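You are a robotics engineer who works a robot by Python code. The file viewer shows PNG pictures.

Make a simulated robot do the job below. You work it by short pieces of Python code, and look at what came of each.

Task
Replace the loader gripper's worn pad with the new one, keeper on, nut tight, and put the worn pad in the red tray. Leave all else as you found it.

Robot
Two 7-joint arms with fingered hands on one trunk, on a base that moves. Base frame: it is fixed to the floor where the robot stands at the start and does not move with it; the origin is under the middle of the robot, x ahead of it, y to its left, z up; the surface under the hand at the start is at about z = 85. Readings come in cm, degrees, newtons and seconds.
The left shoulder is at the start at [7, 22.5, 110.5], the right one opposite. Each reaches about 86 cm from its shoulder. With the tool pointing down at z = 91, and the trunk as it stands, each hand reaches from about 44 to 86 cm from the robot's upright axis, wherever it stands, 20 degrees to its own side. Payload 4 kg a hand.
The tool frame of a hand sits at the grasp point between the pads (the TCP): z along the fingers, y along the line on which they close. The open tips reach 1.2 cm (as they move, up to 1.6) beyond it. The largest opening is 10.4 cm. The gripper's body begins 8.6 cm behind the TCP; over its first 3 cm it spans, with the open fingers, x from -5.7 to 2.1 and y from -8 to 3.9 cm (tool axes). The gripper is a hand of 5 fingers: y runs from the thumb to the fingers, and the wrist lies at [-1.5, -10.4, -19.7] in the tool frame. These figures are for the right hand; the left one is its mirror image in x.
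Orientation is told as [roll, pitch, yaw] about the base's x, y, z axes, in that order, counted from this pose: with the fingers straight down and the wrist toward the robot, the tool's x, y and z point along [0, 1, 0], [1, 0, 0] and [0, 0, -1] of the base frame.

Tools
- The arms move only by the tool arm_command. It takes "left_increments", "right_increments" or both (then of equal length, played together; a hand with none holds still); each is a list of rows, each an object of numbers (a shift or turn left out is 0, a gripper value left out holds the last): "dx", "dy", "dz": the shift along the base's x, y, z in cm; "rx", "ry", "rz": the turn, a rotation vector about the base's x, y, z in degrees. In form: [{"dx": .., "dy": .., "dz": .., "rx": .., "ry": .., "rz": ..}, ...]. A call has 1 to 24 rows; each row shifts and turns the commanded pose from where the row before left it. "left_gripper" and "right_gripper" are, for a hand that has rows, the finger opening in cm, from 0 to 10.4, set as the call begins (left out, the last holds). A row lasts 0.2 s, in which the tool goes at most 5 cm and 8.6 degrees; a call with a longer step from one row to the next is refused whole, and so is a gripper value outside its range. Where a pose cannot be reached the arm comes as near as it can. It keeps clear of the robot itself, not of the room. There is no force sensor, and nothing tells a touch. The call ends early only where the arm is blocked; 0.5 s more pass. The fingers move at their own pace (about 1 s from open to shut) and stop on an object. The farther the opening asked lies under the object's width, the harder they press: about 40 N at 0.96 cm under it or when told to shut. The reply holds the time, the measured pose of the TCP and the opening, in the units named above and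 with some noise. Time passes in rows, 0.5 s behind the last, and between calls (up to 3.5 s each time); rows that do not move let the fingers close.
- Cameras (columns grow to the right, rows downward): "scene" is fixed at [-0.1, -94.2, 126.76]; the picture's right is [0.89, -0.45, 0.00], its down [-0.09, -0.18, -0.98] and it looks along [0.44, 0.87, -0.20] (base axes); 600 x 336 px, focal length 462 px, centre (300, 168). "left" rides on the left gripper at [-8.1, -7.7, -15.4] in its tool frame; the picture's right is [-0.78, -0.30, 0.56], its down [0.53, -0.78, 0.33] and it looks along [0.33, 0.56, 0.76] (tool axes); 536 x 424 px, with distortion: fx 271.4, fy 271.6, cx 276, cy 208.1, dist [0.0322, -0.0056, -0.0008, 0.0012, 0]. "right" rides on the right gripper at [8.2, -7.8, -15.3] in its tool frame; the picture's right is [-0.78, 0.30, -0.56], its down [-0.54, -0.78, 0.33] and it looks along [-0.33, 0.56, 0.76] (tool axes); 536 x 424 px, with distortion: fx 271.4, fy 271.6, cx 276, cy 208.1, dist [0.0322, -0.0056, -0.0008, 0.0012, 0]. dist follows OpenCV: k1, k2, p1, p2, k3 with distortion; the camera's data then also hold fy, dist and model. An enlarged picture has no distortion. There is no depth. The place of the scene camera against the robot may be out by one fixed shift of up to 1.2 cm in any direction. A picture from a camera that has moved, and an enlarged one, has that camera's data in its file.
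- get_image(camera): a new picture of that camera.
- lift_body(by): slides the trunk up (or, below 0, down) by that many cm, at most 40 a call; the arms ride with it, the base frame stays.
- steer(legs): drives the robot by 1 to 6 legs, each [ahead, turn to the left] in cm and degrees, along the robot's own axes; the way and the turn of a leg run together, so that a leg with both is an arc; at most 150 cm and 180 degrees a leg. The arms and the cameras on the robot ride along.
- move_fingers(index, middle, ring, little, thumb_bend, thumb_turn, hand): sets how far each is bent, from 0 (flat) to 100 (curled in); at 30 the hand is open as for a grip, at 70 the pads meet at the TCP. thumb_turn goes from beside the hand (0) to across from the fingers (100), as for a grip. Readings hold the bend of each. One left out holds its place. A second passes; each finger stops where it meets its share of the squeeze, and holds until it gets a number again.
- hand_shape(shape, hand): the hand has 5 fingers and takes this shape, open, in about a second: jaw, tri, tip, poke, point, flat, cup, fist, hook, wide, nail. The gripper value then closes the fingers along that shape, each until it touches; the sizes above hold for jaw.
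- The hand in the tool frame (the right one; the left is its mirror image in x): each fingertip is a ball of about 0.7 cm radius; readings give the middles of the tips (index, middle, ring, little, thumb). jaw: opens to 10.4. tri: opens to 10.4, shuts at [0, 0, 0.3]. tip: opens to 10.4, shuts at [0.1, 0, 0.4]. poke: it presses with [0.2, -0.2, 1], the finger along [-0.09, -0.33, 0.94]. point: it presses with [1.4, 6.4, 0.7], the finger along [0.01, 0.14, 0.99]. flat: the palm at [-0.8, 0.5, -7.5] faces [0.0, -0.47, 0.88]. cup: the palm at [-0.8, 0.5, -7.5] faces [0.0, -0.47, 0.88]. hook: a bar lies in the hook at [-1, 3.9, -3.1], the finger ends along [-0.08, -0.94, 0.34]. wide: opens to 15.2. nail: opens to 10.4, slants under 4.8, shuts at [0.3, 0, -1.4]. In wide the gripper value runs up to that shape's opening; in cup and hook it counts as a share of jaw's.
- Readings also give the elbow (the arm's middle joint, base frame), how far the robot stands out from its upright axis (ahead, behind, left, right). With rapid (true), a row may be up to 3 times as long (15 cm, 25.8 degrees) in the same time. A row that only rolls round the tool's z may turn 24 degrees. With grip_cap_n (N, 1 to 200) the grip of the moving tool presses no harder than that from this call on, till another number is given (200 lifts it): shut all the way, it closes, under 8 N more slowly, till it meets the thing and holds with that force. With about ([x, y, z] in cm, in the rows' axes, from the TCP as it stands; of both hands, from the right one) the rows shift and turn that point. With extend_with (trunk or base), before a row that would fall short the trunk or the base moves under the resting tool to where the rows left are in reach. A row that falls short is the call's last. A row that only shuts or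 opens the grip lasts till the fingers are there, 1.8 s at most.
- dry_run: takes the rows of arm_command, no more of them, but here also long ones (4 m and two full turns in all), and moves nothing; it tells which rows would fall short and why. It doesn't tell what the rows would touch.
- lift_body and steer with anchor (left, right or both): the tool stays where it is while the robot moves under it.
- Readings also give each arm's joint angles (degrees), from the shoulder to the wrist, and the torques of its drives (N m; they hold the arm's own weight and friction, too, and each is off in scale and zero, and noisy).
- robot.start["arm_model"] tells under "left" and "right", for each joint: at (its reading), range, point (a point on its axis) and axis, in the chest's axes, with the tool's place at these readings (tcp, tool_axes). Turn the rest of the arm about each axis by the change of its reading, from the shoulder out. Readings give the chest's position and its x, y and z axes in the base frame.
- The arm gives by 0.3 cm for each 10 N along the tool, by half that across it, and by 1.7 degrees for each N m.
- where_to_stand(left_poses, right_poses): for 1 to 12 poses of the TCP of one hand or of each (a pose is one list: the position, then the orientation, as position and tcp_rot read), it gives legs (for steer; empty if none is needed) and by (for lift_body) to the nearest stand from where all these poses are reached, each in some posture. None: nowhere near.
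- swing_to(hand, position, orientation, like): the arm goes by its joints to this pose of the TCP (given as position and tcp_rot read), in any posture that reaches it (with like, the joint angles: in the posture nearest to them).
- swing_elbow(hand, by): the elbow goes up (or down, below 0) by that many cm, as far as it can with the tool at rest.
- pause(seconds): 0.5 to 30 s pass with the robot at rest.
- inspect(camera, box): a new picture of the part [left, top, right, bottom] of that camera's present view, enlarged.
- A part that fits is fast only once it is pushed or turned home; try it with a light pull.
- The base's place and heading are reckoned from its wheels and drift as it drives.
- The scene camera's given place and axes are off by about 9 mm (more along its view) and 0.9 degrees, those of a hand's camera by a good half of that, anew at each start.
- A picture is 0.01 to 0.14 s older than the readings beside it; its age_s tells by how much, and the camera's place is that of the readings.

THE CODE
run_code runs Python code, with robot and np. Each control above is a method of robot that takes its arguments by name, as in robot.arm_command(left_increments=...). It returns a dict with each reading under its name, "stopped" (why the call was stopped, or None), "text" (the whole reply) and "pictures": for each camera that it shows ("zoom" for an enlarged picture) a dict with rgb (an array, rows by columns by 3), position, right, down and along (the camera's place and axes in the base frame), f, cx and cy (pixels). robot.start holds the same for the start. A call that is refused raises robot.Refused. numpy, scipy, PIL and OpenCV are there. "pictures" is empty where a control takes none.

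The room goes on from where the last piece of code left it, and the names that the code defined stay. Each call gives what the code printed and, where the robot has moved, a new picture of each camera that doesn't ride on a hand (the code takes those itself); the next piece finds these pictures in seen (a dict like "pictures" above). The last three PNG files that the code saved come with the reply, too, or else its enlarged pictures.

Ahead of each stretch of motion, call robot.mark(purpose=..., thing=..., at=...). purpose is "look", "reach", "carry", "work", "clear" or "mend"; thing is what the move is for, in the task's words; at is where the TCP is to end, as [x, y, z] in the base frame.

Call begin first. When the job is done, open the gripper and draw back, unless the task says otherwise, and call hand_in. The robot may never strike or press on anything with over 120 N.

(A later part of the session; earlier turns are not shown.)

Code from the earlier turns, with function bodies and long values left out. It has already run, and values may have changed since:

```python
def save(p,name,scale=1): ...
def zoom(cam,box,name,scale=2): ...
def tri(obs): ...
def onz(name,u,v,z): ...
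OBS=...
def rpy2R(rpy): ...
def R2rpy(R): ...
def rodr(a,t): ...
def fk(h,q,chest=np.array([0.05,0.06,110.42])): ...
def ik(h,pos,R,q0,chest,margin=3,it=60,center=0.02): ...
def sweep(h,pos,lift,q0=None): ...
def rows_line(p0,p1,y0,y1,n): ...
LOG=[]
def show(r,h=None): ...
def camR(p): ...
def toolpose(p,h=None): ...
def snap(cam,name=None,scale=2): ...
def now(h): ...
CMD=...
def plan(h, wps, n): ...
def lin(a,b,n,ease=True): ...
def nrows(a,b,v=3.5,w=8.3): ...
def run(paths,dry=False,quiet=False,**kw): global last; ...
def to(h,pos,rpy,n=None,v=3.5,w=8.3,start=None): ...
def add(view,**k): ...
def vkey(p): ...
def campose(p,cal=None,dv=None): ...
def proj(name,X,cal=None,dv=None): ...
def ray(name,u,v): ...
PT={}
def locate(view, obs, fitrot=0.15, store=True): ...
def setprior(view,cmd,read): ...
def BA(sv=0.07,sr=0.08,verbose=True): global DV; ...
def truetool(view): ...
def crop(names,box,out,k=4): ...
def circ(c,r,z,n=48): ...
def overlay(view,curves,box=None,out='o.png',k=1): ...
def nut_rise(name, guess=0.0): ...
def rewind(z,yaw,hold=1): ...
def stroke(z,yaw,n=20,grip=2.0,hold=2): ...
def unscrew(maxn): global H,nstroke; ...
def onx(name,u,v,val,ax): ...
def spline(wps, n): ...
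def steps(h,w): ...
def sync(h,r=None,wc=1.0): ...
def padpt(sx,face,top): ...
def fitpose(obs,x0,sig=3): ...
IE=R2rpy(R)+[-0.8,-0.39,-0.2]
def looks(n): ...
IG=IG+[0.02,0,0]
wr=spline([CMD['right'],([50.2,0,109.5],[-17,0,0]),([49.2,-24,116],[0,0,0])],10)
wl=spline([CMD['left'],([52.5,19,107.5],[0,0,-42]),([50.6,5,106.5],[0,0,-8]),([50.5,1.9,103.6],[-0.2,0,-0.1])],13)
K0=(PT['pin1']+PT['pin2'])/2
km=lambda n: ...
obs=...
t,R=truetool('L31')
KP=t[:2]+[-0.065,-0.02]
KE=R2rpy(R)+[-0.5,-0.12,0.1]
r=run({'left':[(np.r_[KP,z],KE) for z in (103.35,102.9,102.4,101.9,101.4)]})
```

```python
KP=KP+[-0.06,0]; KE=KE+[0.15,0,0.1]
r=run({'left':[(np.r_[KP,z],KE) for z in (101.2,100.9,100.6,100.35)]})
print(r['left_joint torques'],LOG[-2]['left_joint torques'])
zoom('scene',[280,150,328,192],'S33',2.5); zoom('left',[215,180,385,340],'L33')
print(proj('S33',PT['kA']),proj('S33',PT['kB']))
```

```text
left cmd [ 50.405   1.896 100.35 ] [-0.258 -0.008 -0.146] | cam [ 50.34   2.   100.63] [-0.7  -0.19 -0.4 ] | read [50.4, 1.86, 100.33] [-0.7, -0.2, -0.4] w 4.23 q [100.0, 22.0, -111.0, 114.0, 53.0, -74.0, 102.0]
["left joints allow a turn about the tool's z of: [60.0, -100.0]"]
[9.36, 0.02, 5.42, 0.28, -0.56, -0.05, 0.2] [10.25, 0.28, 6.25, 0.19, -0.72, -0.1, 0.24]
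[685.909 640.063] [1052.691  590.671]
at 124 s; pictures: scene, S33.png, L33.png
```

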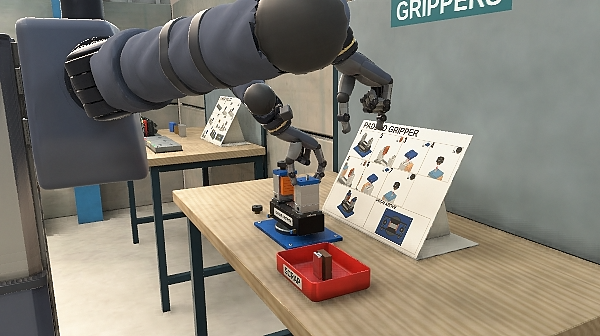

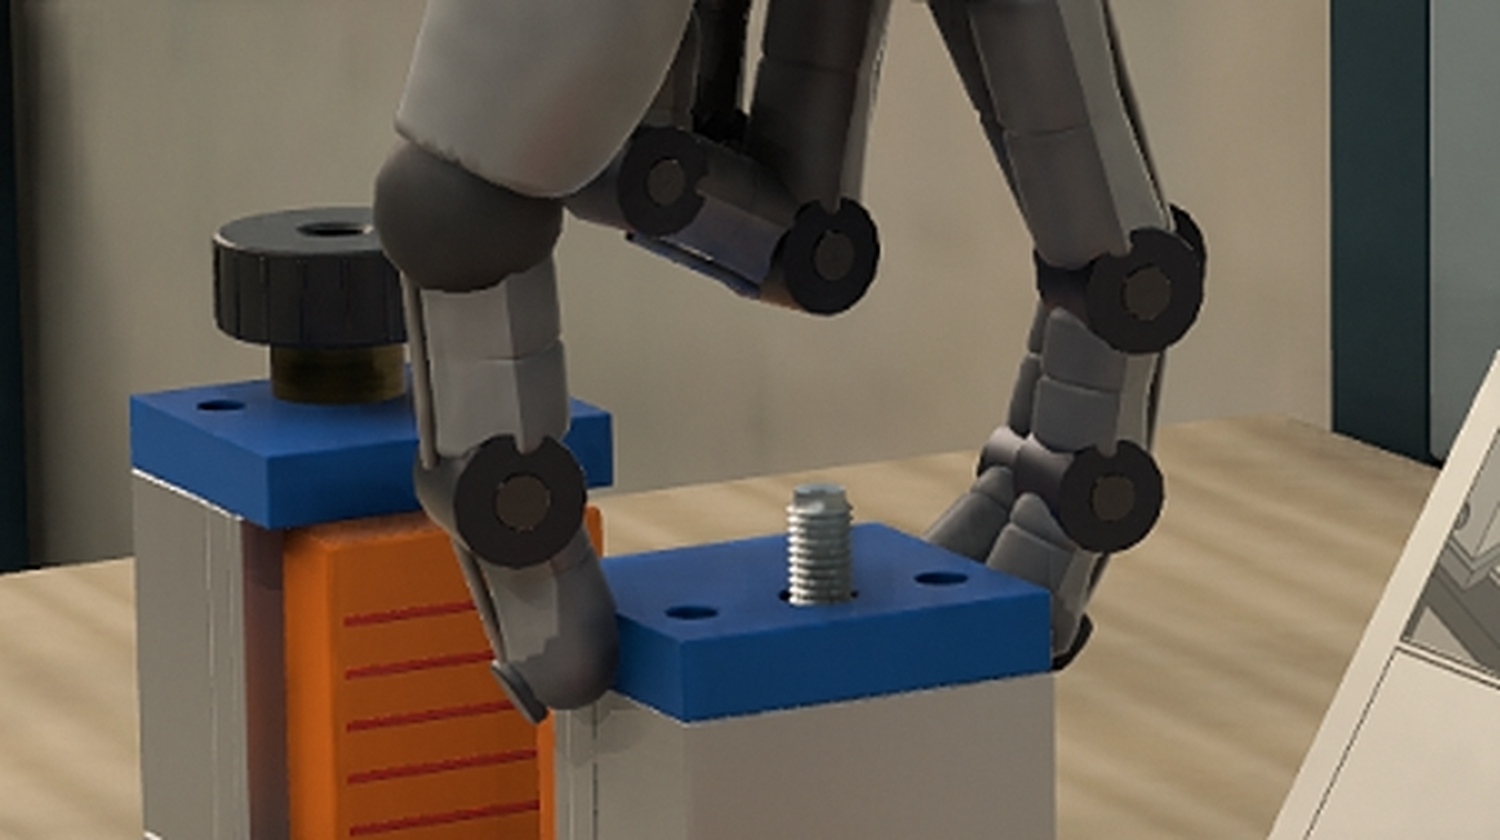

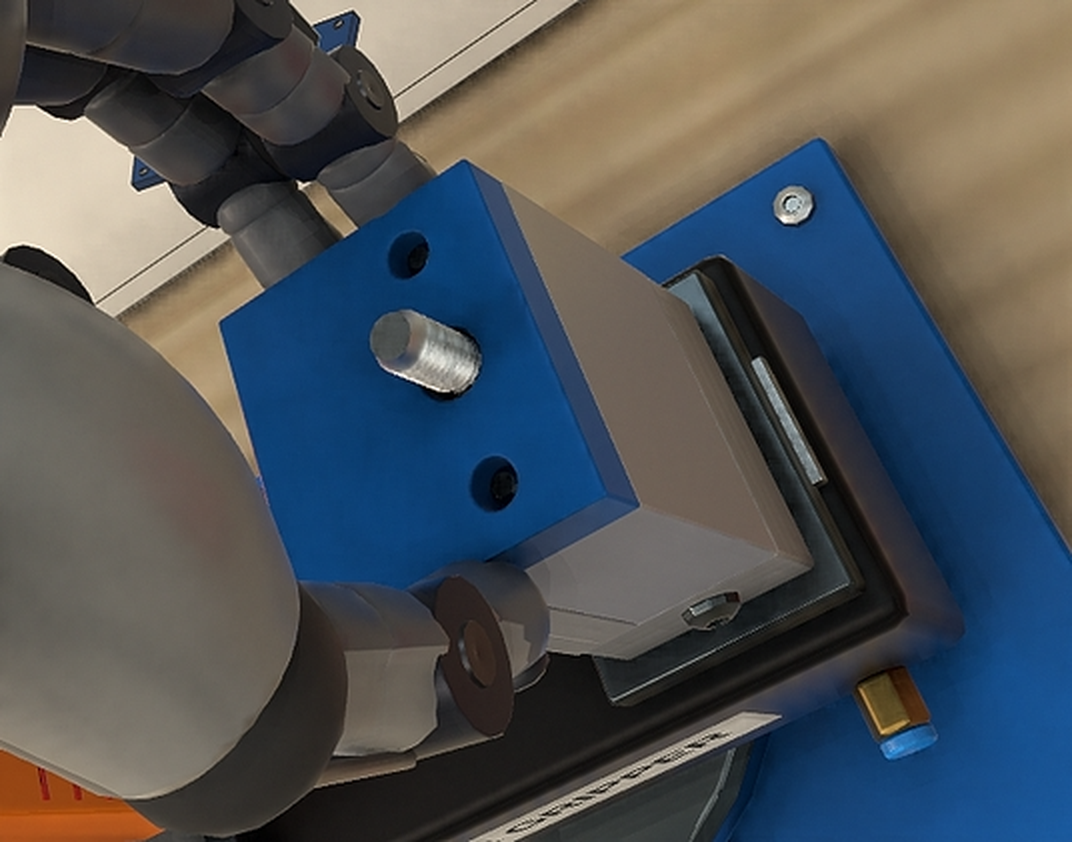

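```python
CMD['left'][1]=np.array([-0.6,-0.15,-0.35])
robot.mark(purpose='clear',thing='keeper',at=[50.4,1.9,105])
r=run({'left':[(np.r_[KP,z],[-0.5,-0.1,-0.3]) for z in (100.45,100.55,101.3,103,105)]},left_gripper=6.4)
robot.mark(purpose='reach',thing='nut',at=[48.17,28.85,86.95])
w=spline([CMD['left'],([50.2,8,107],[-0.3,0,0]),([49,22,106.5],[0,0,0]),([48.3,28.3,99],[0,0,0]),([48.17,28.85,90],[0,0,0])],14)
print(steps('left',w))
r=run({'left':w},left_gripper=5.2)
zoom('left',[235,200,400,340],'L34'); setprior('L34',CMD['left'][0],r['left_position']); snap('left','L34f'); zoom('scene',[228,170,328,228],'S34',2.5)
```

```text
left cmd [ 50.405   1.896 105.   ] [-0.5 -0.1 -0.3] | cam [ 50.24   1.74 104.96] [-0.6  -0.07  0.01] | read [50.35, 1.74, 104.89] [-0.7, 0.0, 0.0] w 6.45 q [105.0, 22.0, -108.0, 115.0, 60.0, -76.0, 100.0]
["left joints allow a turn about the tool's z of: [230.0, -100.0]"]
(np.float64(3.4419248391826183), np.float64(0.1990128376118581))
left cmd [48.17 28.85 90.  ] [0. 0. 0.] | cam [48.23 28.87 90.05] [ 0.04  0.09 -0.01] | read [48.09, 28.78, 89.9] [-0.1, 0.1, 0.1] w 5.15 q [91.0, 67.0, -124.0, 120.0, 30.0, -49.0, 83.0]
["left joints allow a turn about the tool's z of: [30.0, -120.0]"]
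at 129 s; pictures: scene, L34.png, L34f.png, S34.png
```

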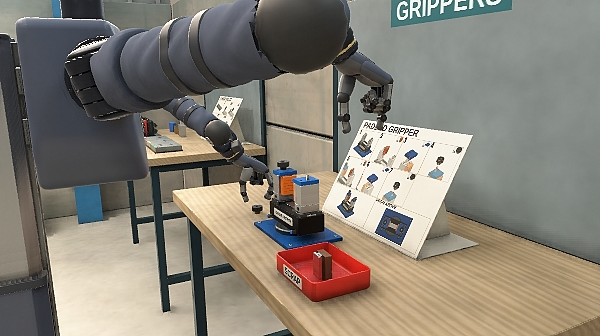

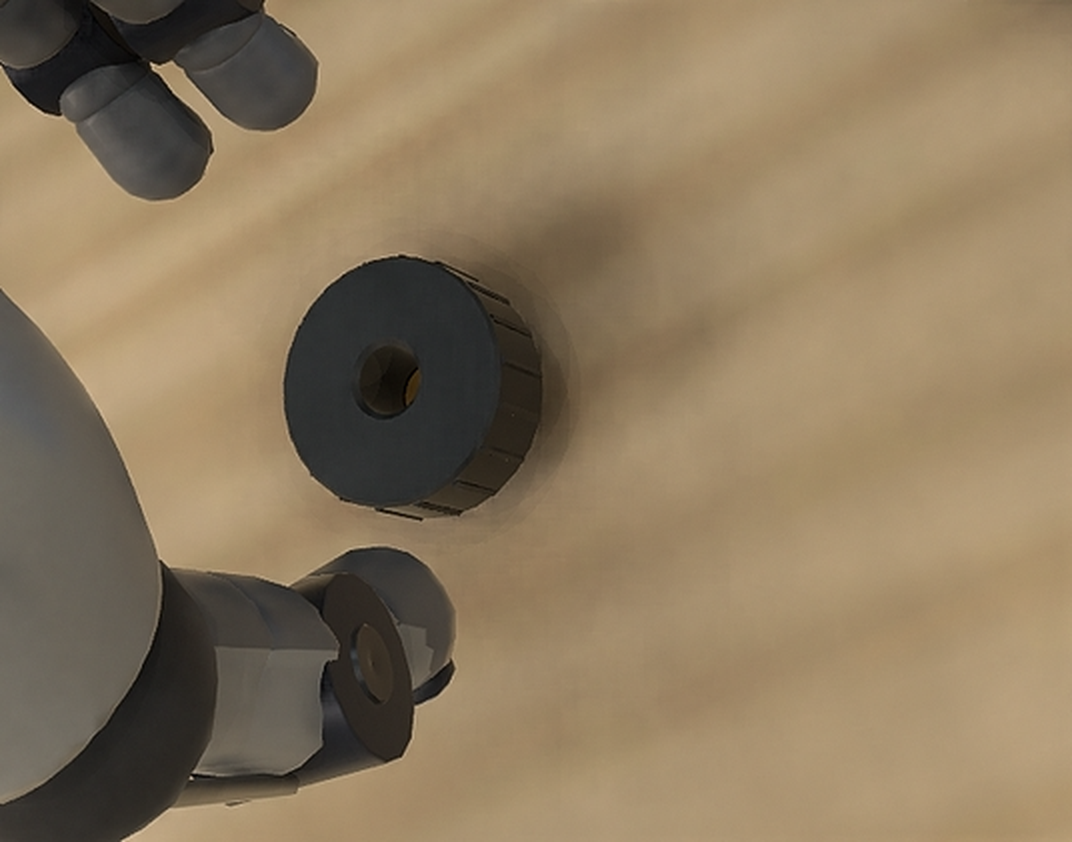

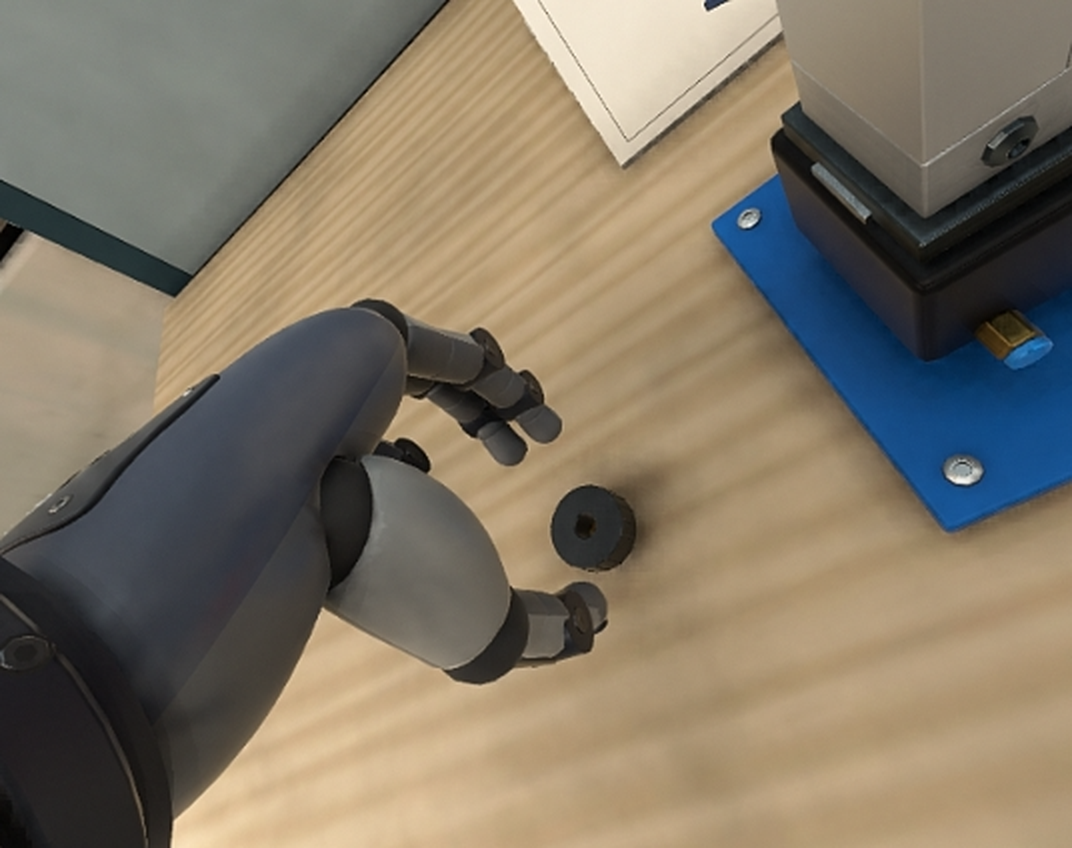

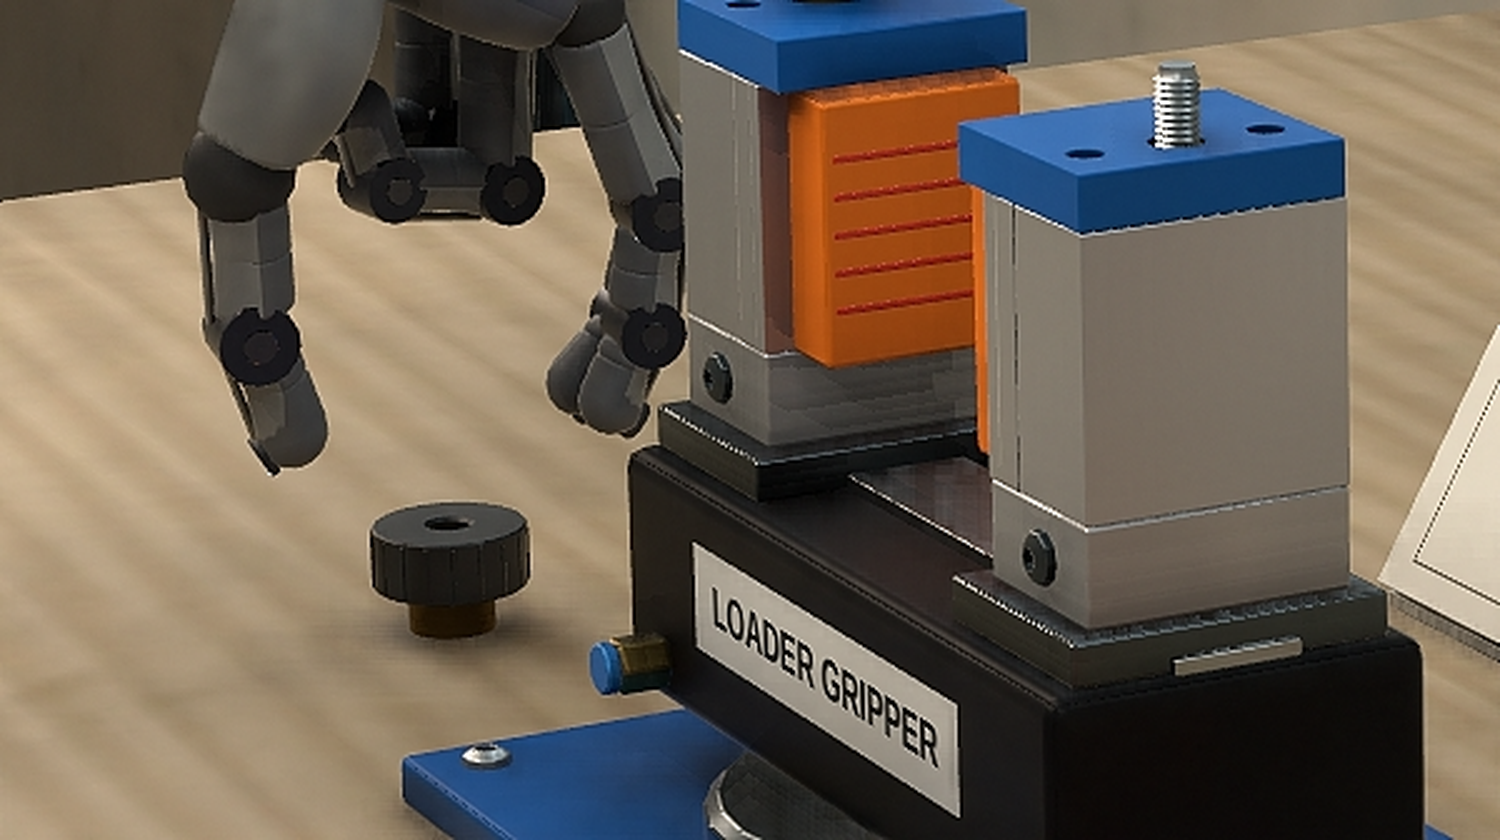

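```python
add('L34',nutT=(387,379)); add('L34f',s3=(964,469),s4=(749,217)); add('S34',nutT=(449,523))
BA(verbose=False)
t,R=truetool('L34'); print(t,R2rpy(R),PT['nutT'],[(v,np.round(proj(v,PT['nutT'])-[a,b])) for v,a,b in OBS['nutT']])
CMD['left']=[t.copy(),R2rpy(R)]
N0=PT['nutT'].copy(); G=np.array([N0[0]-0.02,N0[1],N0[2]-0.33])
r=run({'left':[(G+[0,0,d],[0,0,0]) for d in (2.1,0.9,0.2,0)]})
zoom('left',[215,190,365,330],'L35')
r=run({'left':[(G,[0,0,0])]*3},left_gripper=2.0,grip_cap_n=16)
print(r['left_fingertips'])
zoom('left',[215,190,365,330],'L36'); zoom('scene',[228,178,284,228],'S36',2.5)
```

```text
cost 67.18847989038663
{'left': array([-0.108,  0.027, -0.072, -0.447,  0.868, -0.022]), 'right': array([ 0.88 ,  0.073, -0.819, -0.269,  0.44 , -0.27 ]), 'scene': array([ 0.129,  0.611, -0.238, -0.222,  0.08 ,  1.006])}
[48.15  28.806 89.986] [ 0.034  0.093 -0.009] [48.151 28.852 87.273] [('L18', array([-0.,  0.])), ('L13', array([0., 0.])), ('S13', array([0., 0.])), ('L34', array([ 0., -0.])), ('S34', array([-0., -0.]))]
left cmd [48.131 28.852 86.943] [0. 0. 0.] | cam [48.14 28.72 87.09] [-0.09  0.06  0.01] | read [48.12, 28.78, 86.89] [-0.1, 0.1, 0.1] w 5.15 q [86.0, 65.0, -123.0, 117.0, 25.0, -47.0, 87.0]
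["left joints allow a turn about the tool's z of: [30.0, -120.0]"]
left cmd [48.131 28.852 86.943] [0. 0. 0.] | cam [48.12 28.73 87.09] [-0.08  0.05  0.  ] | read [48.1, 28.79, 86.89] [-0.1, 0.1, 0.1] w 2.37 q [86.0, 65.0, -123.0, 117.0, 25.0, -47.0, 87.0]
["left joints allow a turn about the tool's z of: [30.0, -120.0]"]
[[-0.92, 1.86, 0.4], [0.94, 1.82, 0.43], [2.5, -0.61, -6.52], [3.6, -0.69, -6.91], [0.02, -2.04, 0.31]]
at 132 s; pictures: scene, L35.png, L36.png, S36.png
```

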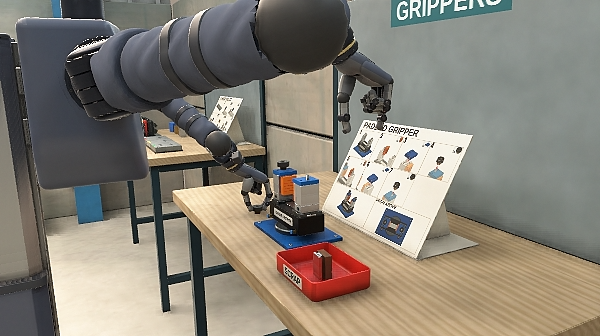

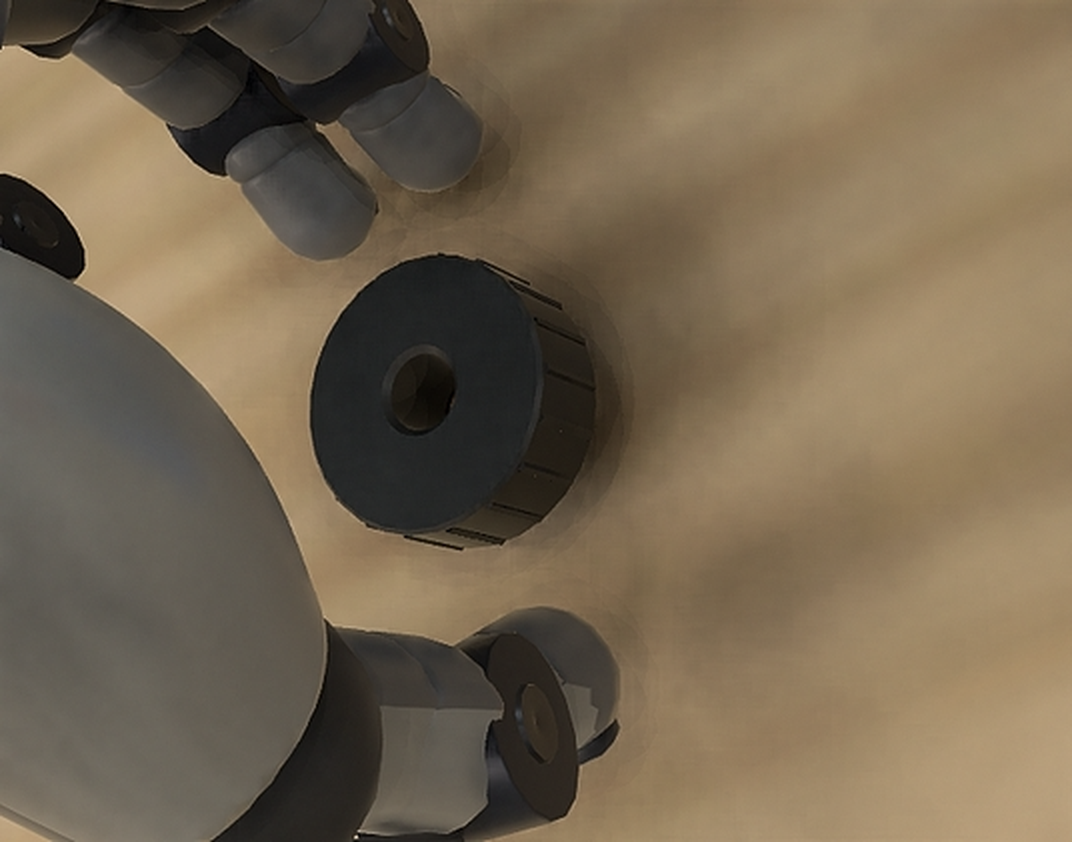

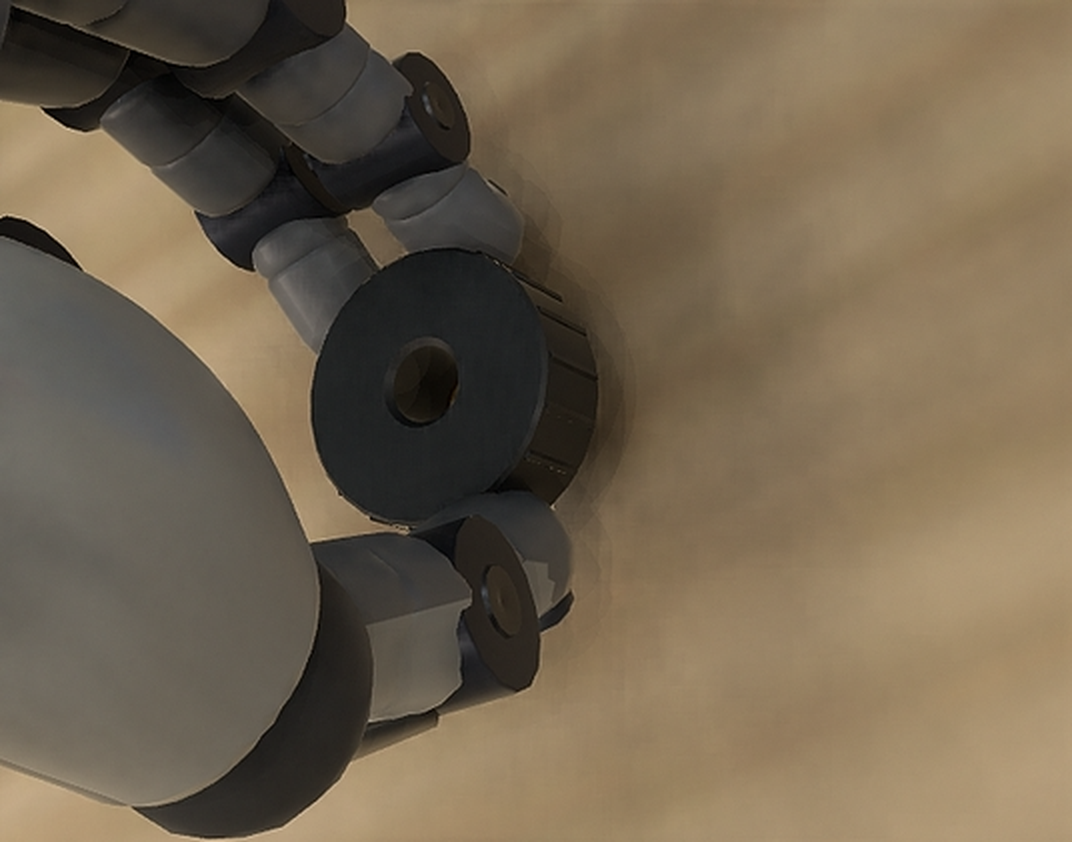

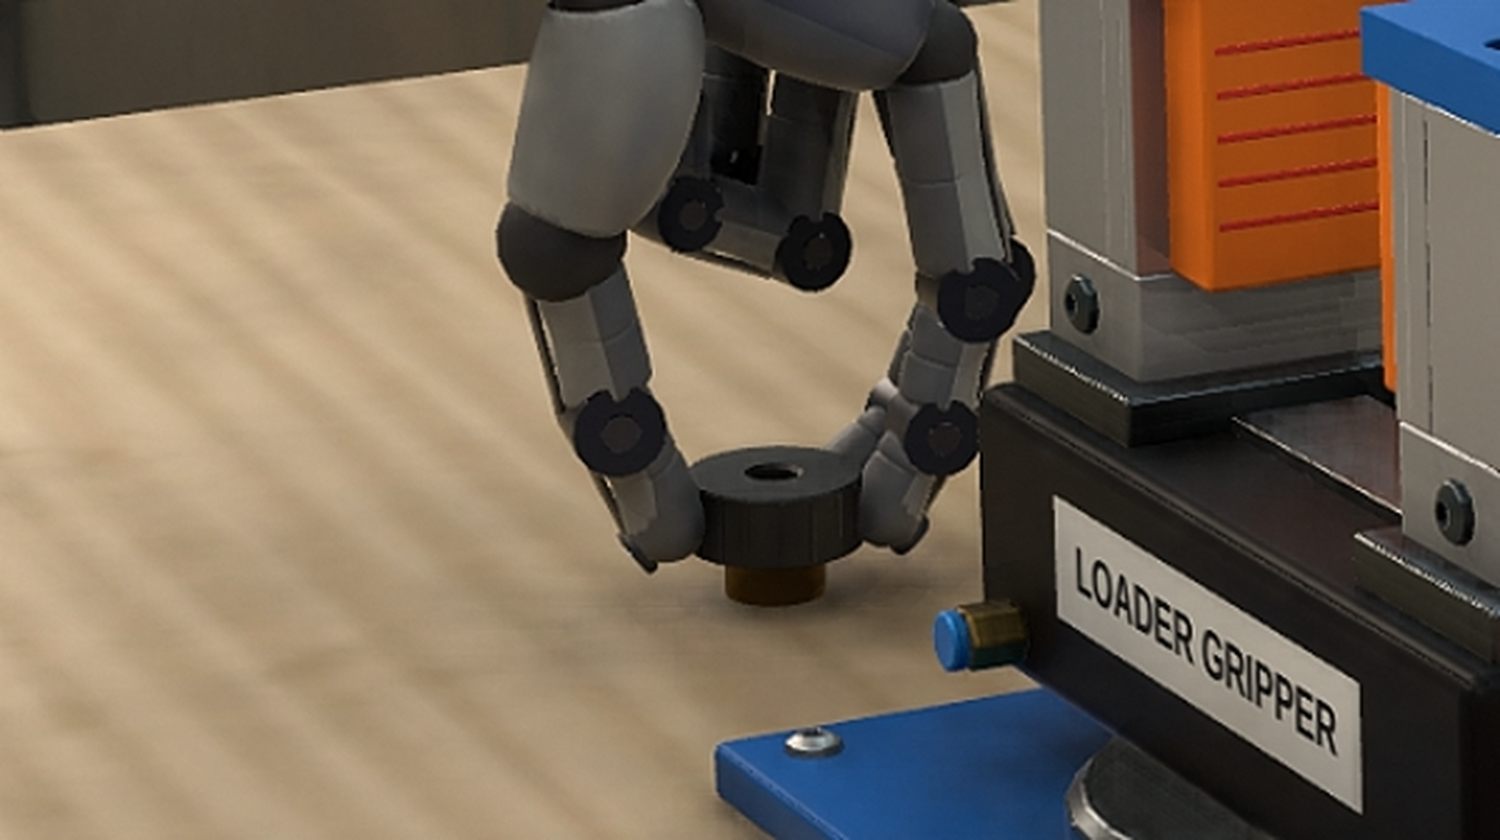

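```python
AX=np.array([50.45,0.93])
w=spline([CMD['left'],([48.15,28.8,94],[0,0,6]),([48.8,25.5,103.5],[0,0,30]),([50.2,14,107.6],[0,0,60]),([50.45,2.5,106.8],[0,0,88]),(np.r_[AX,104.4],[0,0,95])],16)
print(steps('left',w)); print(np.array([np.r_[p,e[2]] for p,e in w]))
run({'left':w+to('left',np.r_[AX,103],[0,0,-205],n=8,start=w[-1])},dry=True)
```

```text
(np.float64(3.2834329232822985), np.float64(8.005880967649894))
[[ 48.132  28.85   88.46    0.594]
 [ 48.139  28.83   91.448   3.032]
 [ 48.153  28.788  94.368   6.487]
 [ 48.264  28.285  97.52   12.206]
 [ 48.479  27.234 100.624  19.956]
 [ 48.732  25.892 103.037  27.962]
 [ 49.015  24.208 104.539  35.083]
 [ 49.404  21.682 105.86   42.132]
 [ 49.804  18.666 106.901  49.181]
 [ 50.11   15.56  107.508  56.23 ]
 [ 50.248  12.643 107.591  63.279]
 [ 50.338   9.487 107.506  70.328]
 [ 50.407   6.339 107.318  77.377]
 [ 50.445   3.602 107.008  84.426]
 [ 50.45    1.644 105.909  91.475]
 [ 50.45    0.93  104.4    95.   ]]
every row is in reach
left fingertips at the last pose, as now bent (base frame): [[49.2, 2.5, 102.6], [48.4, 0.9, 102.6], [50.0, -1.6, 109.3], [49.6, -2.6, 109.8], [52.3, 0.1, 102.6]]
at 132 s; pictures: scene
```

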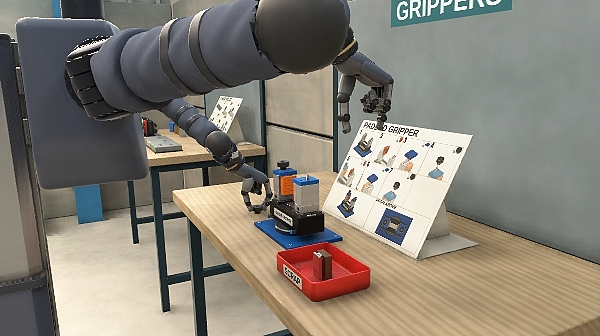

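```python
robot.mark(purpose='carry',thing='nut',at=[50.45,0.93,103.1])
r=run({'left':w})
print(r['left_fingertips'])
zoom('scene',[280,150,328,192],'S37',2.5); zoom('left',[235,190,385,330],'L37'); setprior('L37',CMD['left'][0],r['left_position'])
```

```text
left cmd [ 50.45   0.93 104.4 ] [ 0.  0. 95.] | cam [ 50.3    0.9  104.44] [ 0.02 -0.12 95.32] | read [50.49, 0.82, 104.35] [0.0, -0.1, 95.3] w 2.37 q [99.0, -3.0, -105.0, 74.0, 96.0, -114.0, 168.0]
["left joints allow a turn about the tool's z of: [330.0, -30.0]"]
[[-0.92, 1.86, 0.4], [0.87, 1.7, 0.42], [2.6, -0.43, -6.61], [3.71, -0.49, -7.07], [0.02, -2.04, 0.19]]
at 135 s; pictures: scene, S37.png, L37.png
```

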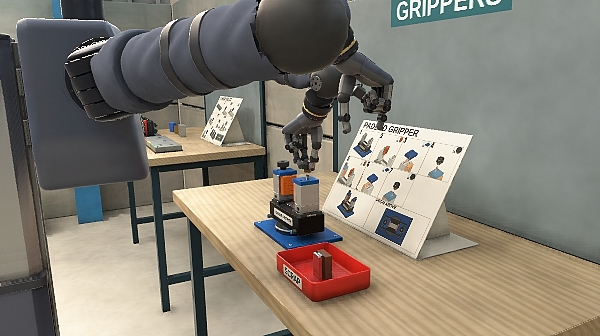

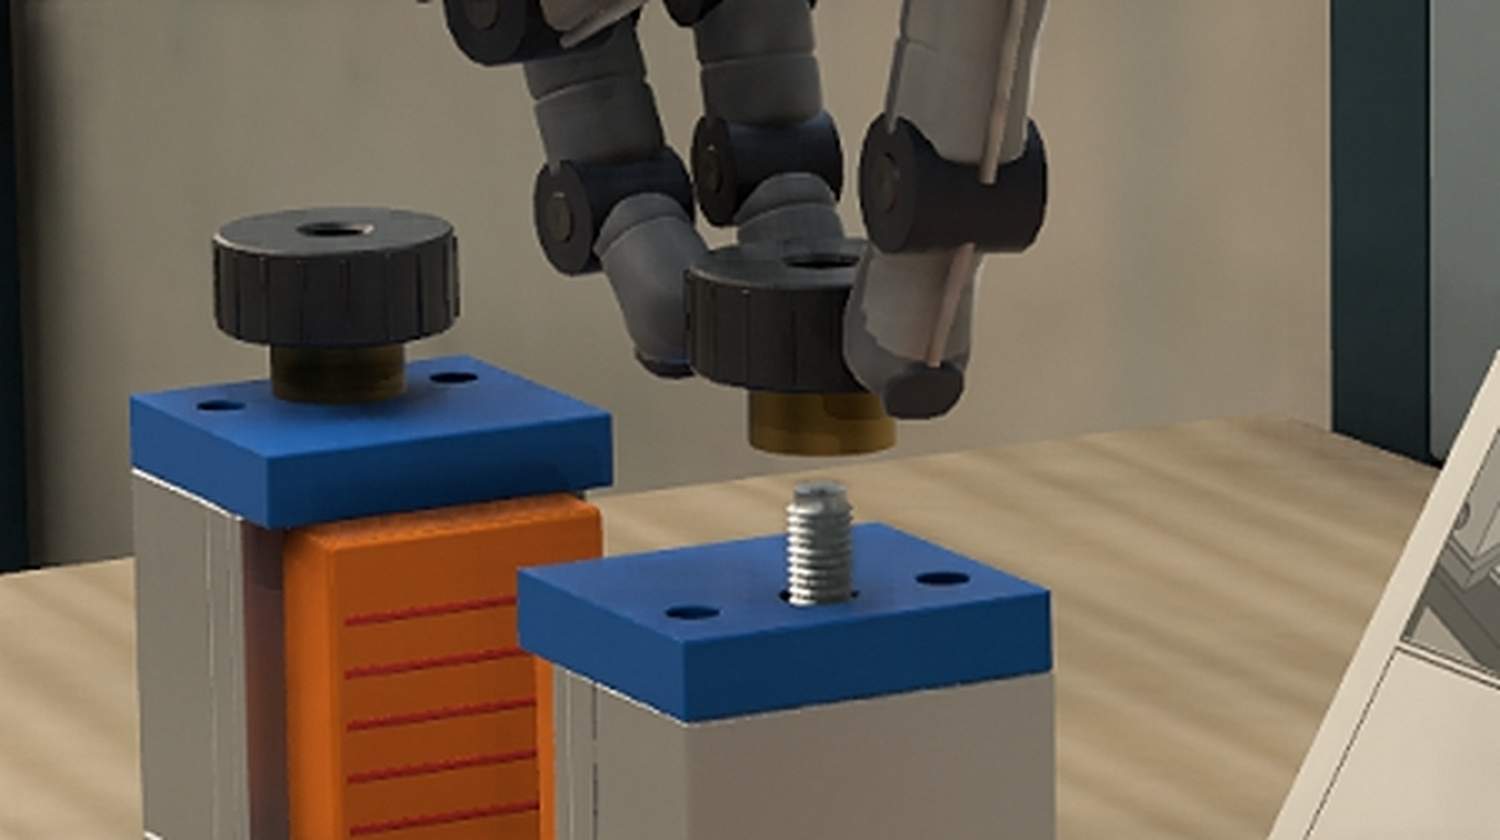

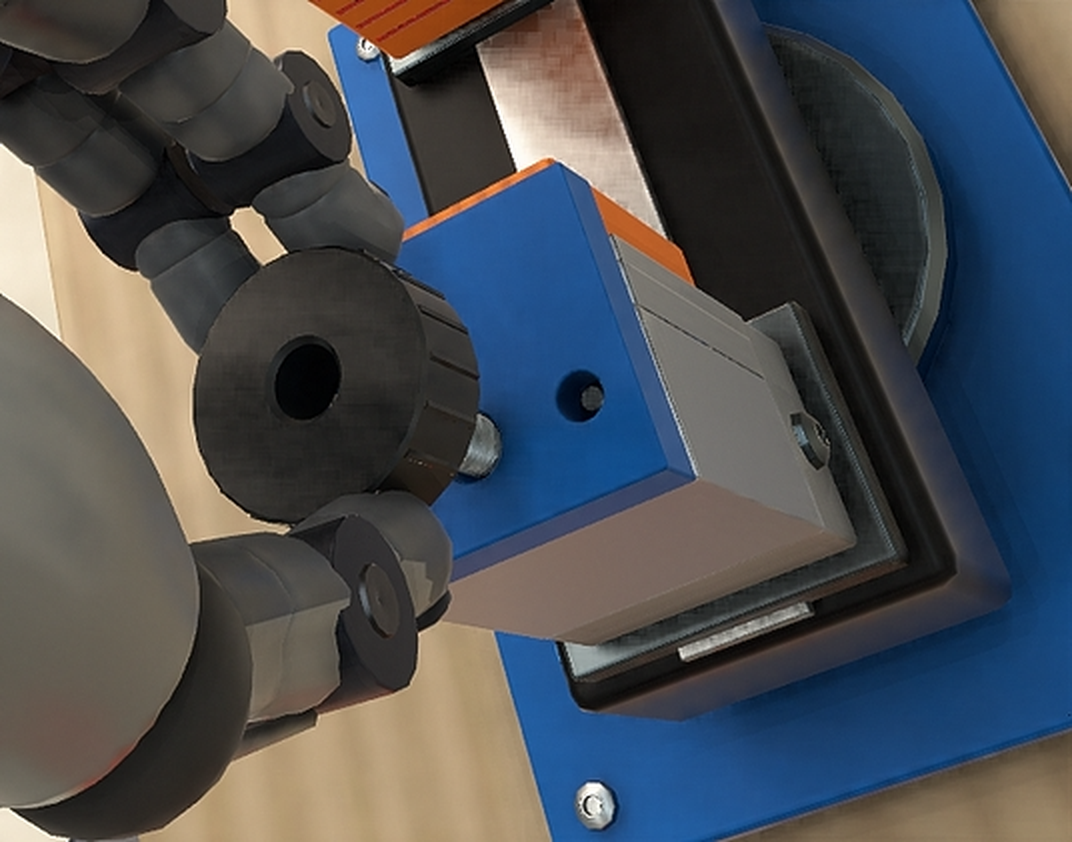

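```python
ko=np.array([-0.035,0,0])
t,R=locate('L37',[('s1',(595,805)),(PT['kB']+ko,(667,469)),(PT['kD']+ko,(560,163)),(PT['pin2']+ko,(580,395))],fitrot=0.08)
X,e=tri([('S37',822,260),('L37',304,379)]); print('nut top',X,e,'stud',PT['stud'],'orig nut',PT['nut'])
print('collar bottom',onx('S37',822,443,X[1],1))
```

```text
L37 dv [ 0.12  -0.06   0.003  0.016  0.038 -0.026] tool [ 50.416   0.846 104.45 ] [ 0.06  -0.139 95.289] res [-1.1 -0.3 -0.1 -0.3  0.7 -0.7  0.2  1.2]
nut top [ 50.496   0.96  104.78 ] [0.007 0.007] stud [ 50.408   0.925 101.991] orig nut [ 50.407   0.923 102.899]
collar bottom [ 50.468   0.96  102.542]
at 135 s; pictures: none, as the robot has not moved
```

```python
CMD['left']=[t.copy(),R2rpy(R)]
ST=PT['stud'][:2].copy(); OFF=np.array([50.483,0.96])-t[:2]
NP=ST-OFF
r=run({'left':[(np.r_[NP,z],[0,0,95]) for z in (104.2,103.85,103.5,103.2,102.95)]})
print(r['left_joint torques'],LOG[-2]['left_joint torques'])
zoom('scene',[275,140,335,195],'Sx',2.5); print(nut_rise('Sx',0.5)); zoom('left',[235,190,385,330],'L38')
```

```text
left cmd [ 50.34    0.811 102.95 ] [ 0.  0. 95.] | cam [ 50.35   0.93 103.18] [-0.05 -0.05 95.12] | read [50.41, 0.88, 102.97] [0.0, -0.2, 95.1] w 2.37 q [95.0, -2.0, -103.0, 74.0, 92.0, -115.0, 169.0]
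["left joints allow a turn about the tool's z of: [330.0, 0.0]"]
[11.31, 0.77, 4.99, 0.25, -0.26, -0.35, 0.24] [11.83, 1.29, 5.25, -0.02, -0.29, -0.56, 0.14]
(np.float64(0.497), 0.76, np.int64(0))
at 137 s; pictures: scene, Sx.png, L38.png
```

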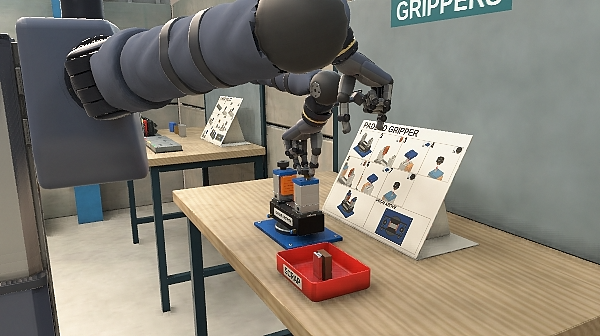

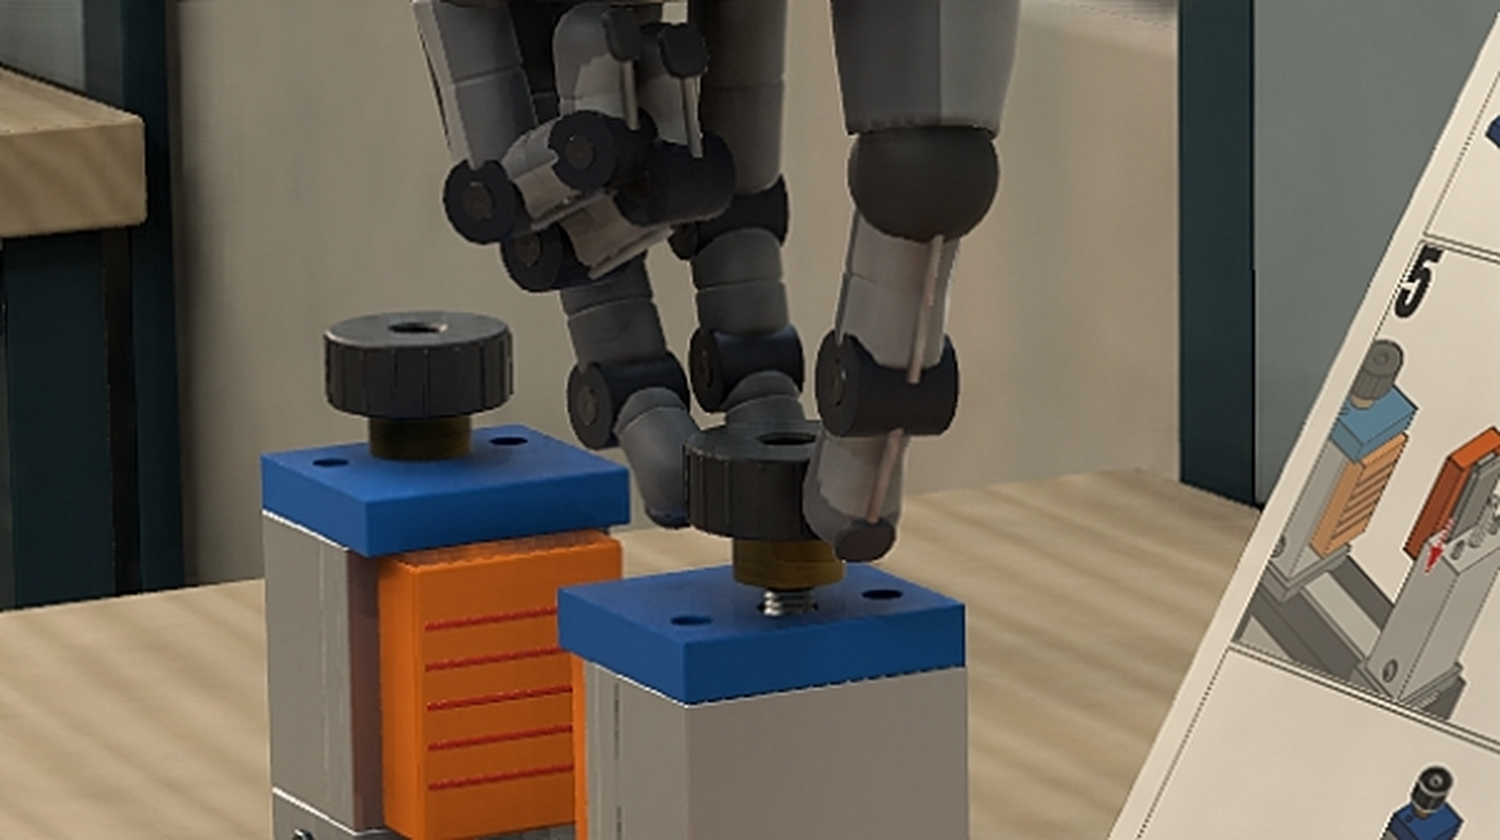

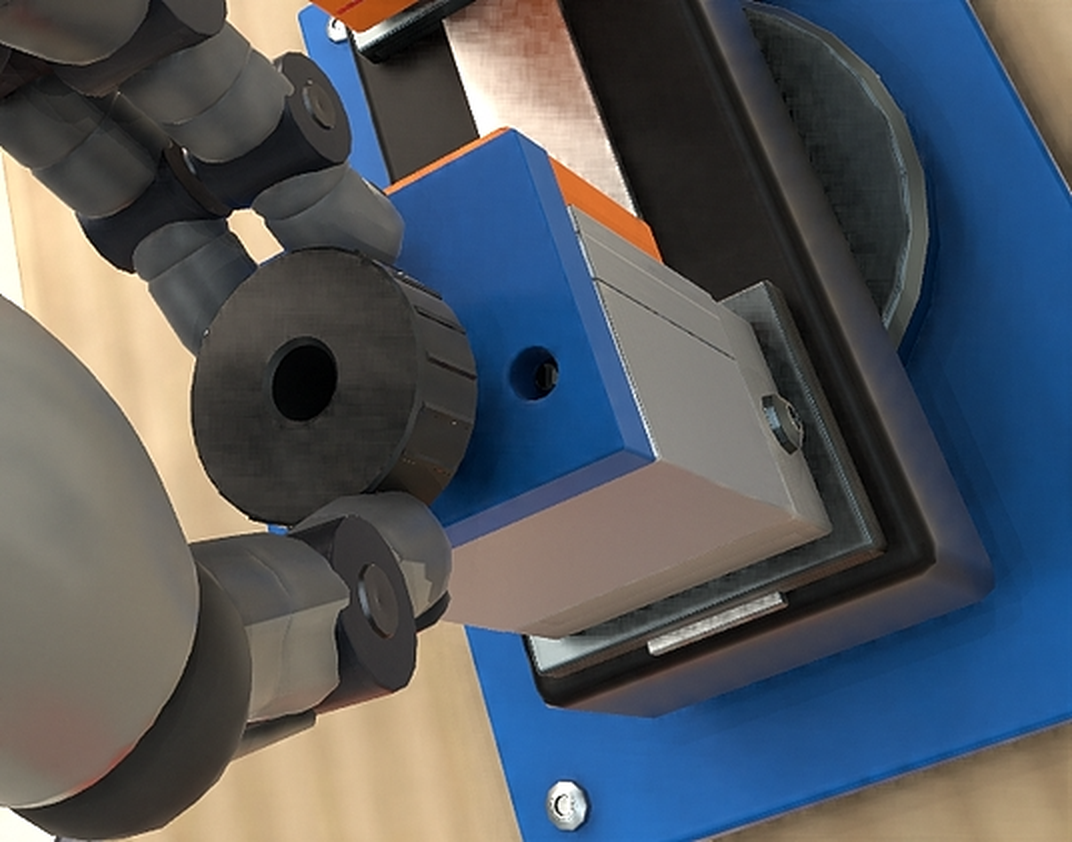

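```python
robot.mark(purpose='work',thing='nut',at=[50.42,0.93,102.6])
base=to('left',np.r_[NP,102.72],[0,0,-205],n=22)
def wob(p,e):
    a=np.radians(e[2]-95); o=np.array([[np.cos(a),-np.sin(a)],[np.sin(a),np.cos(a)]])@OFF
    return (np.r_[ST+[0.03,0]*np.array(min(1,abs(e[2]-95)/60))-o,p[2]],e)
try:
    r=run({'left':[wob(p,e) for p,e in base]})
except robot.Refused as ex:
    print('refused',ex); r=None
if r:
    print(r['left_joint torques'],r['left_fingertips'])
    zoom('scene',[275,140,335,195],'Sx',2.5); print(nut_rise('Sx',0.4)); zoom('left',[215,190,365,330],'L39')
```

```text
left cmd [ 50.503   0.809 102.72 ] [   0.    0. -205.] | cam [ 50.35   0.8  102.95] [  0.18   0.28 154.64] | read [50.51, 0.83, 102.89] [0.2, 0.2, 154.8] w 2.39 q [90.0, -2.0, -98.0, 53.0, 114.0, -116.0, -147.0]
["left joints allow a turn about the tool's z of: [30.0, -140.0]"]
[11.08, 0.53, 3.4, 0.12, -0.35, -0.17, 0.14] [[-0.92, 1.86, 0.4], [0.87, 1.7, 0.42], [2.6, -0.43, -6.61], [3.71, -0.49, -7.07], [0.2, -1.89, 0.16]]
(np.float64(0.394), 0.95, np.int64(0))
at 142 s; pictures: scene, Sx.png, L39.png
```

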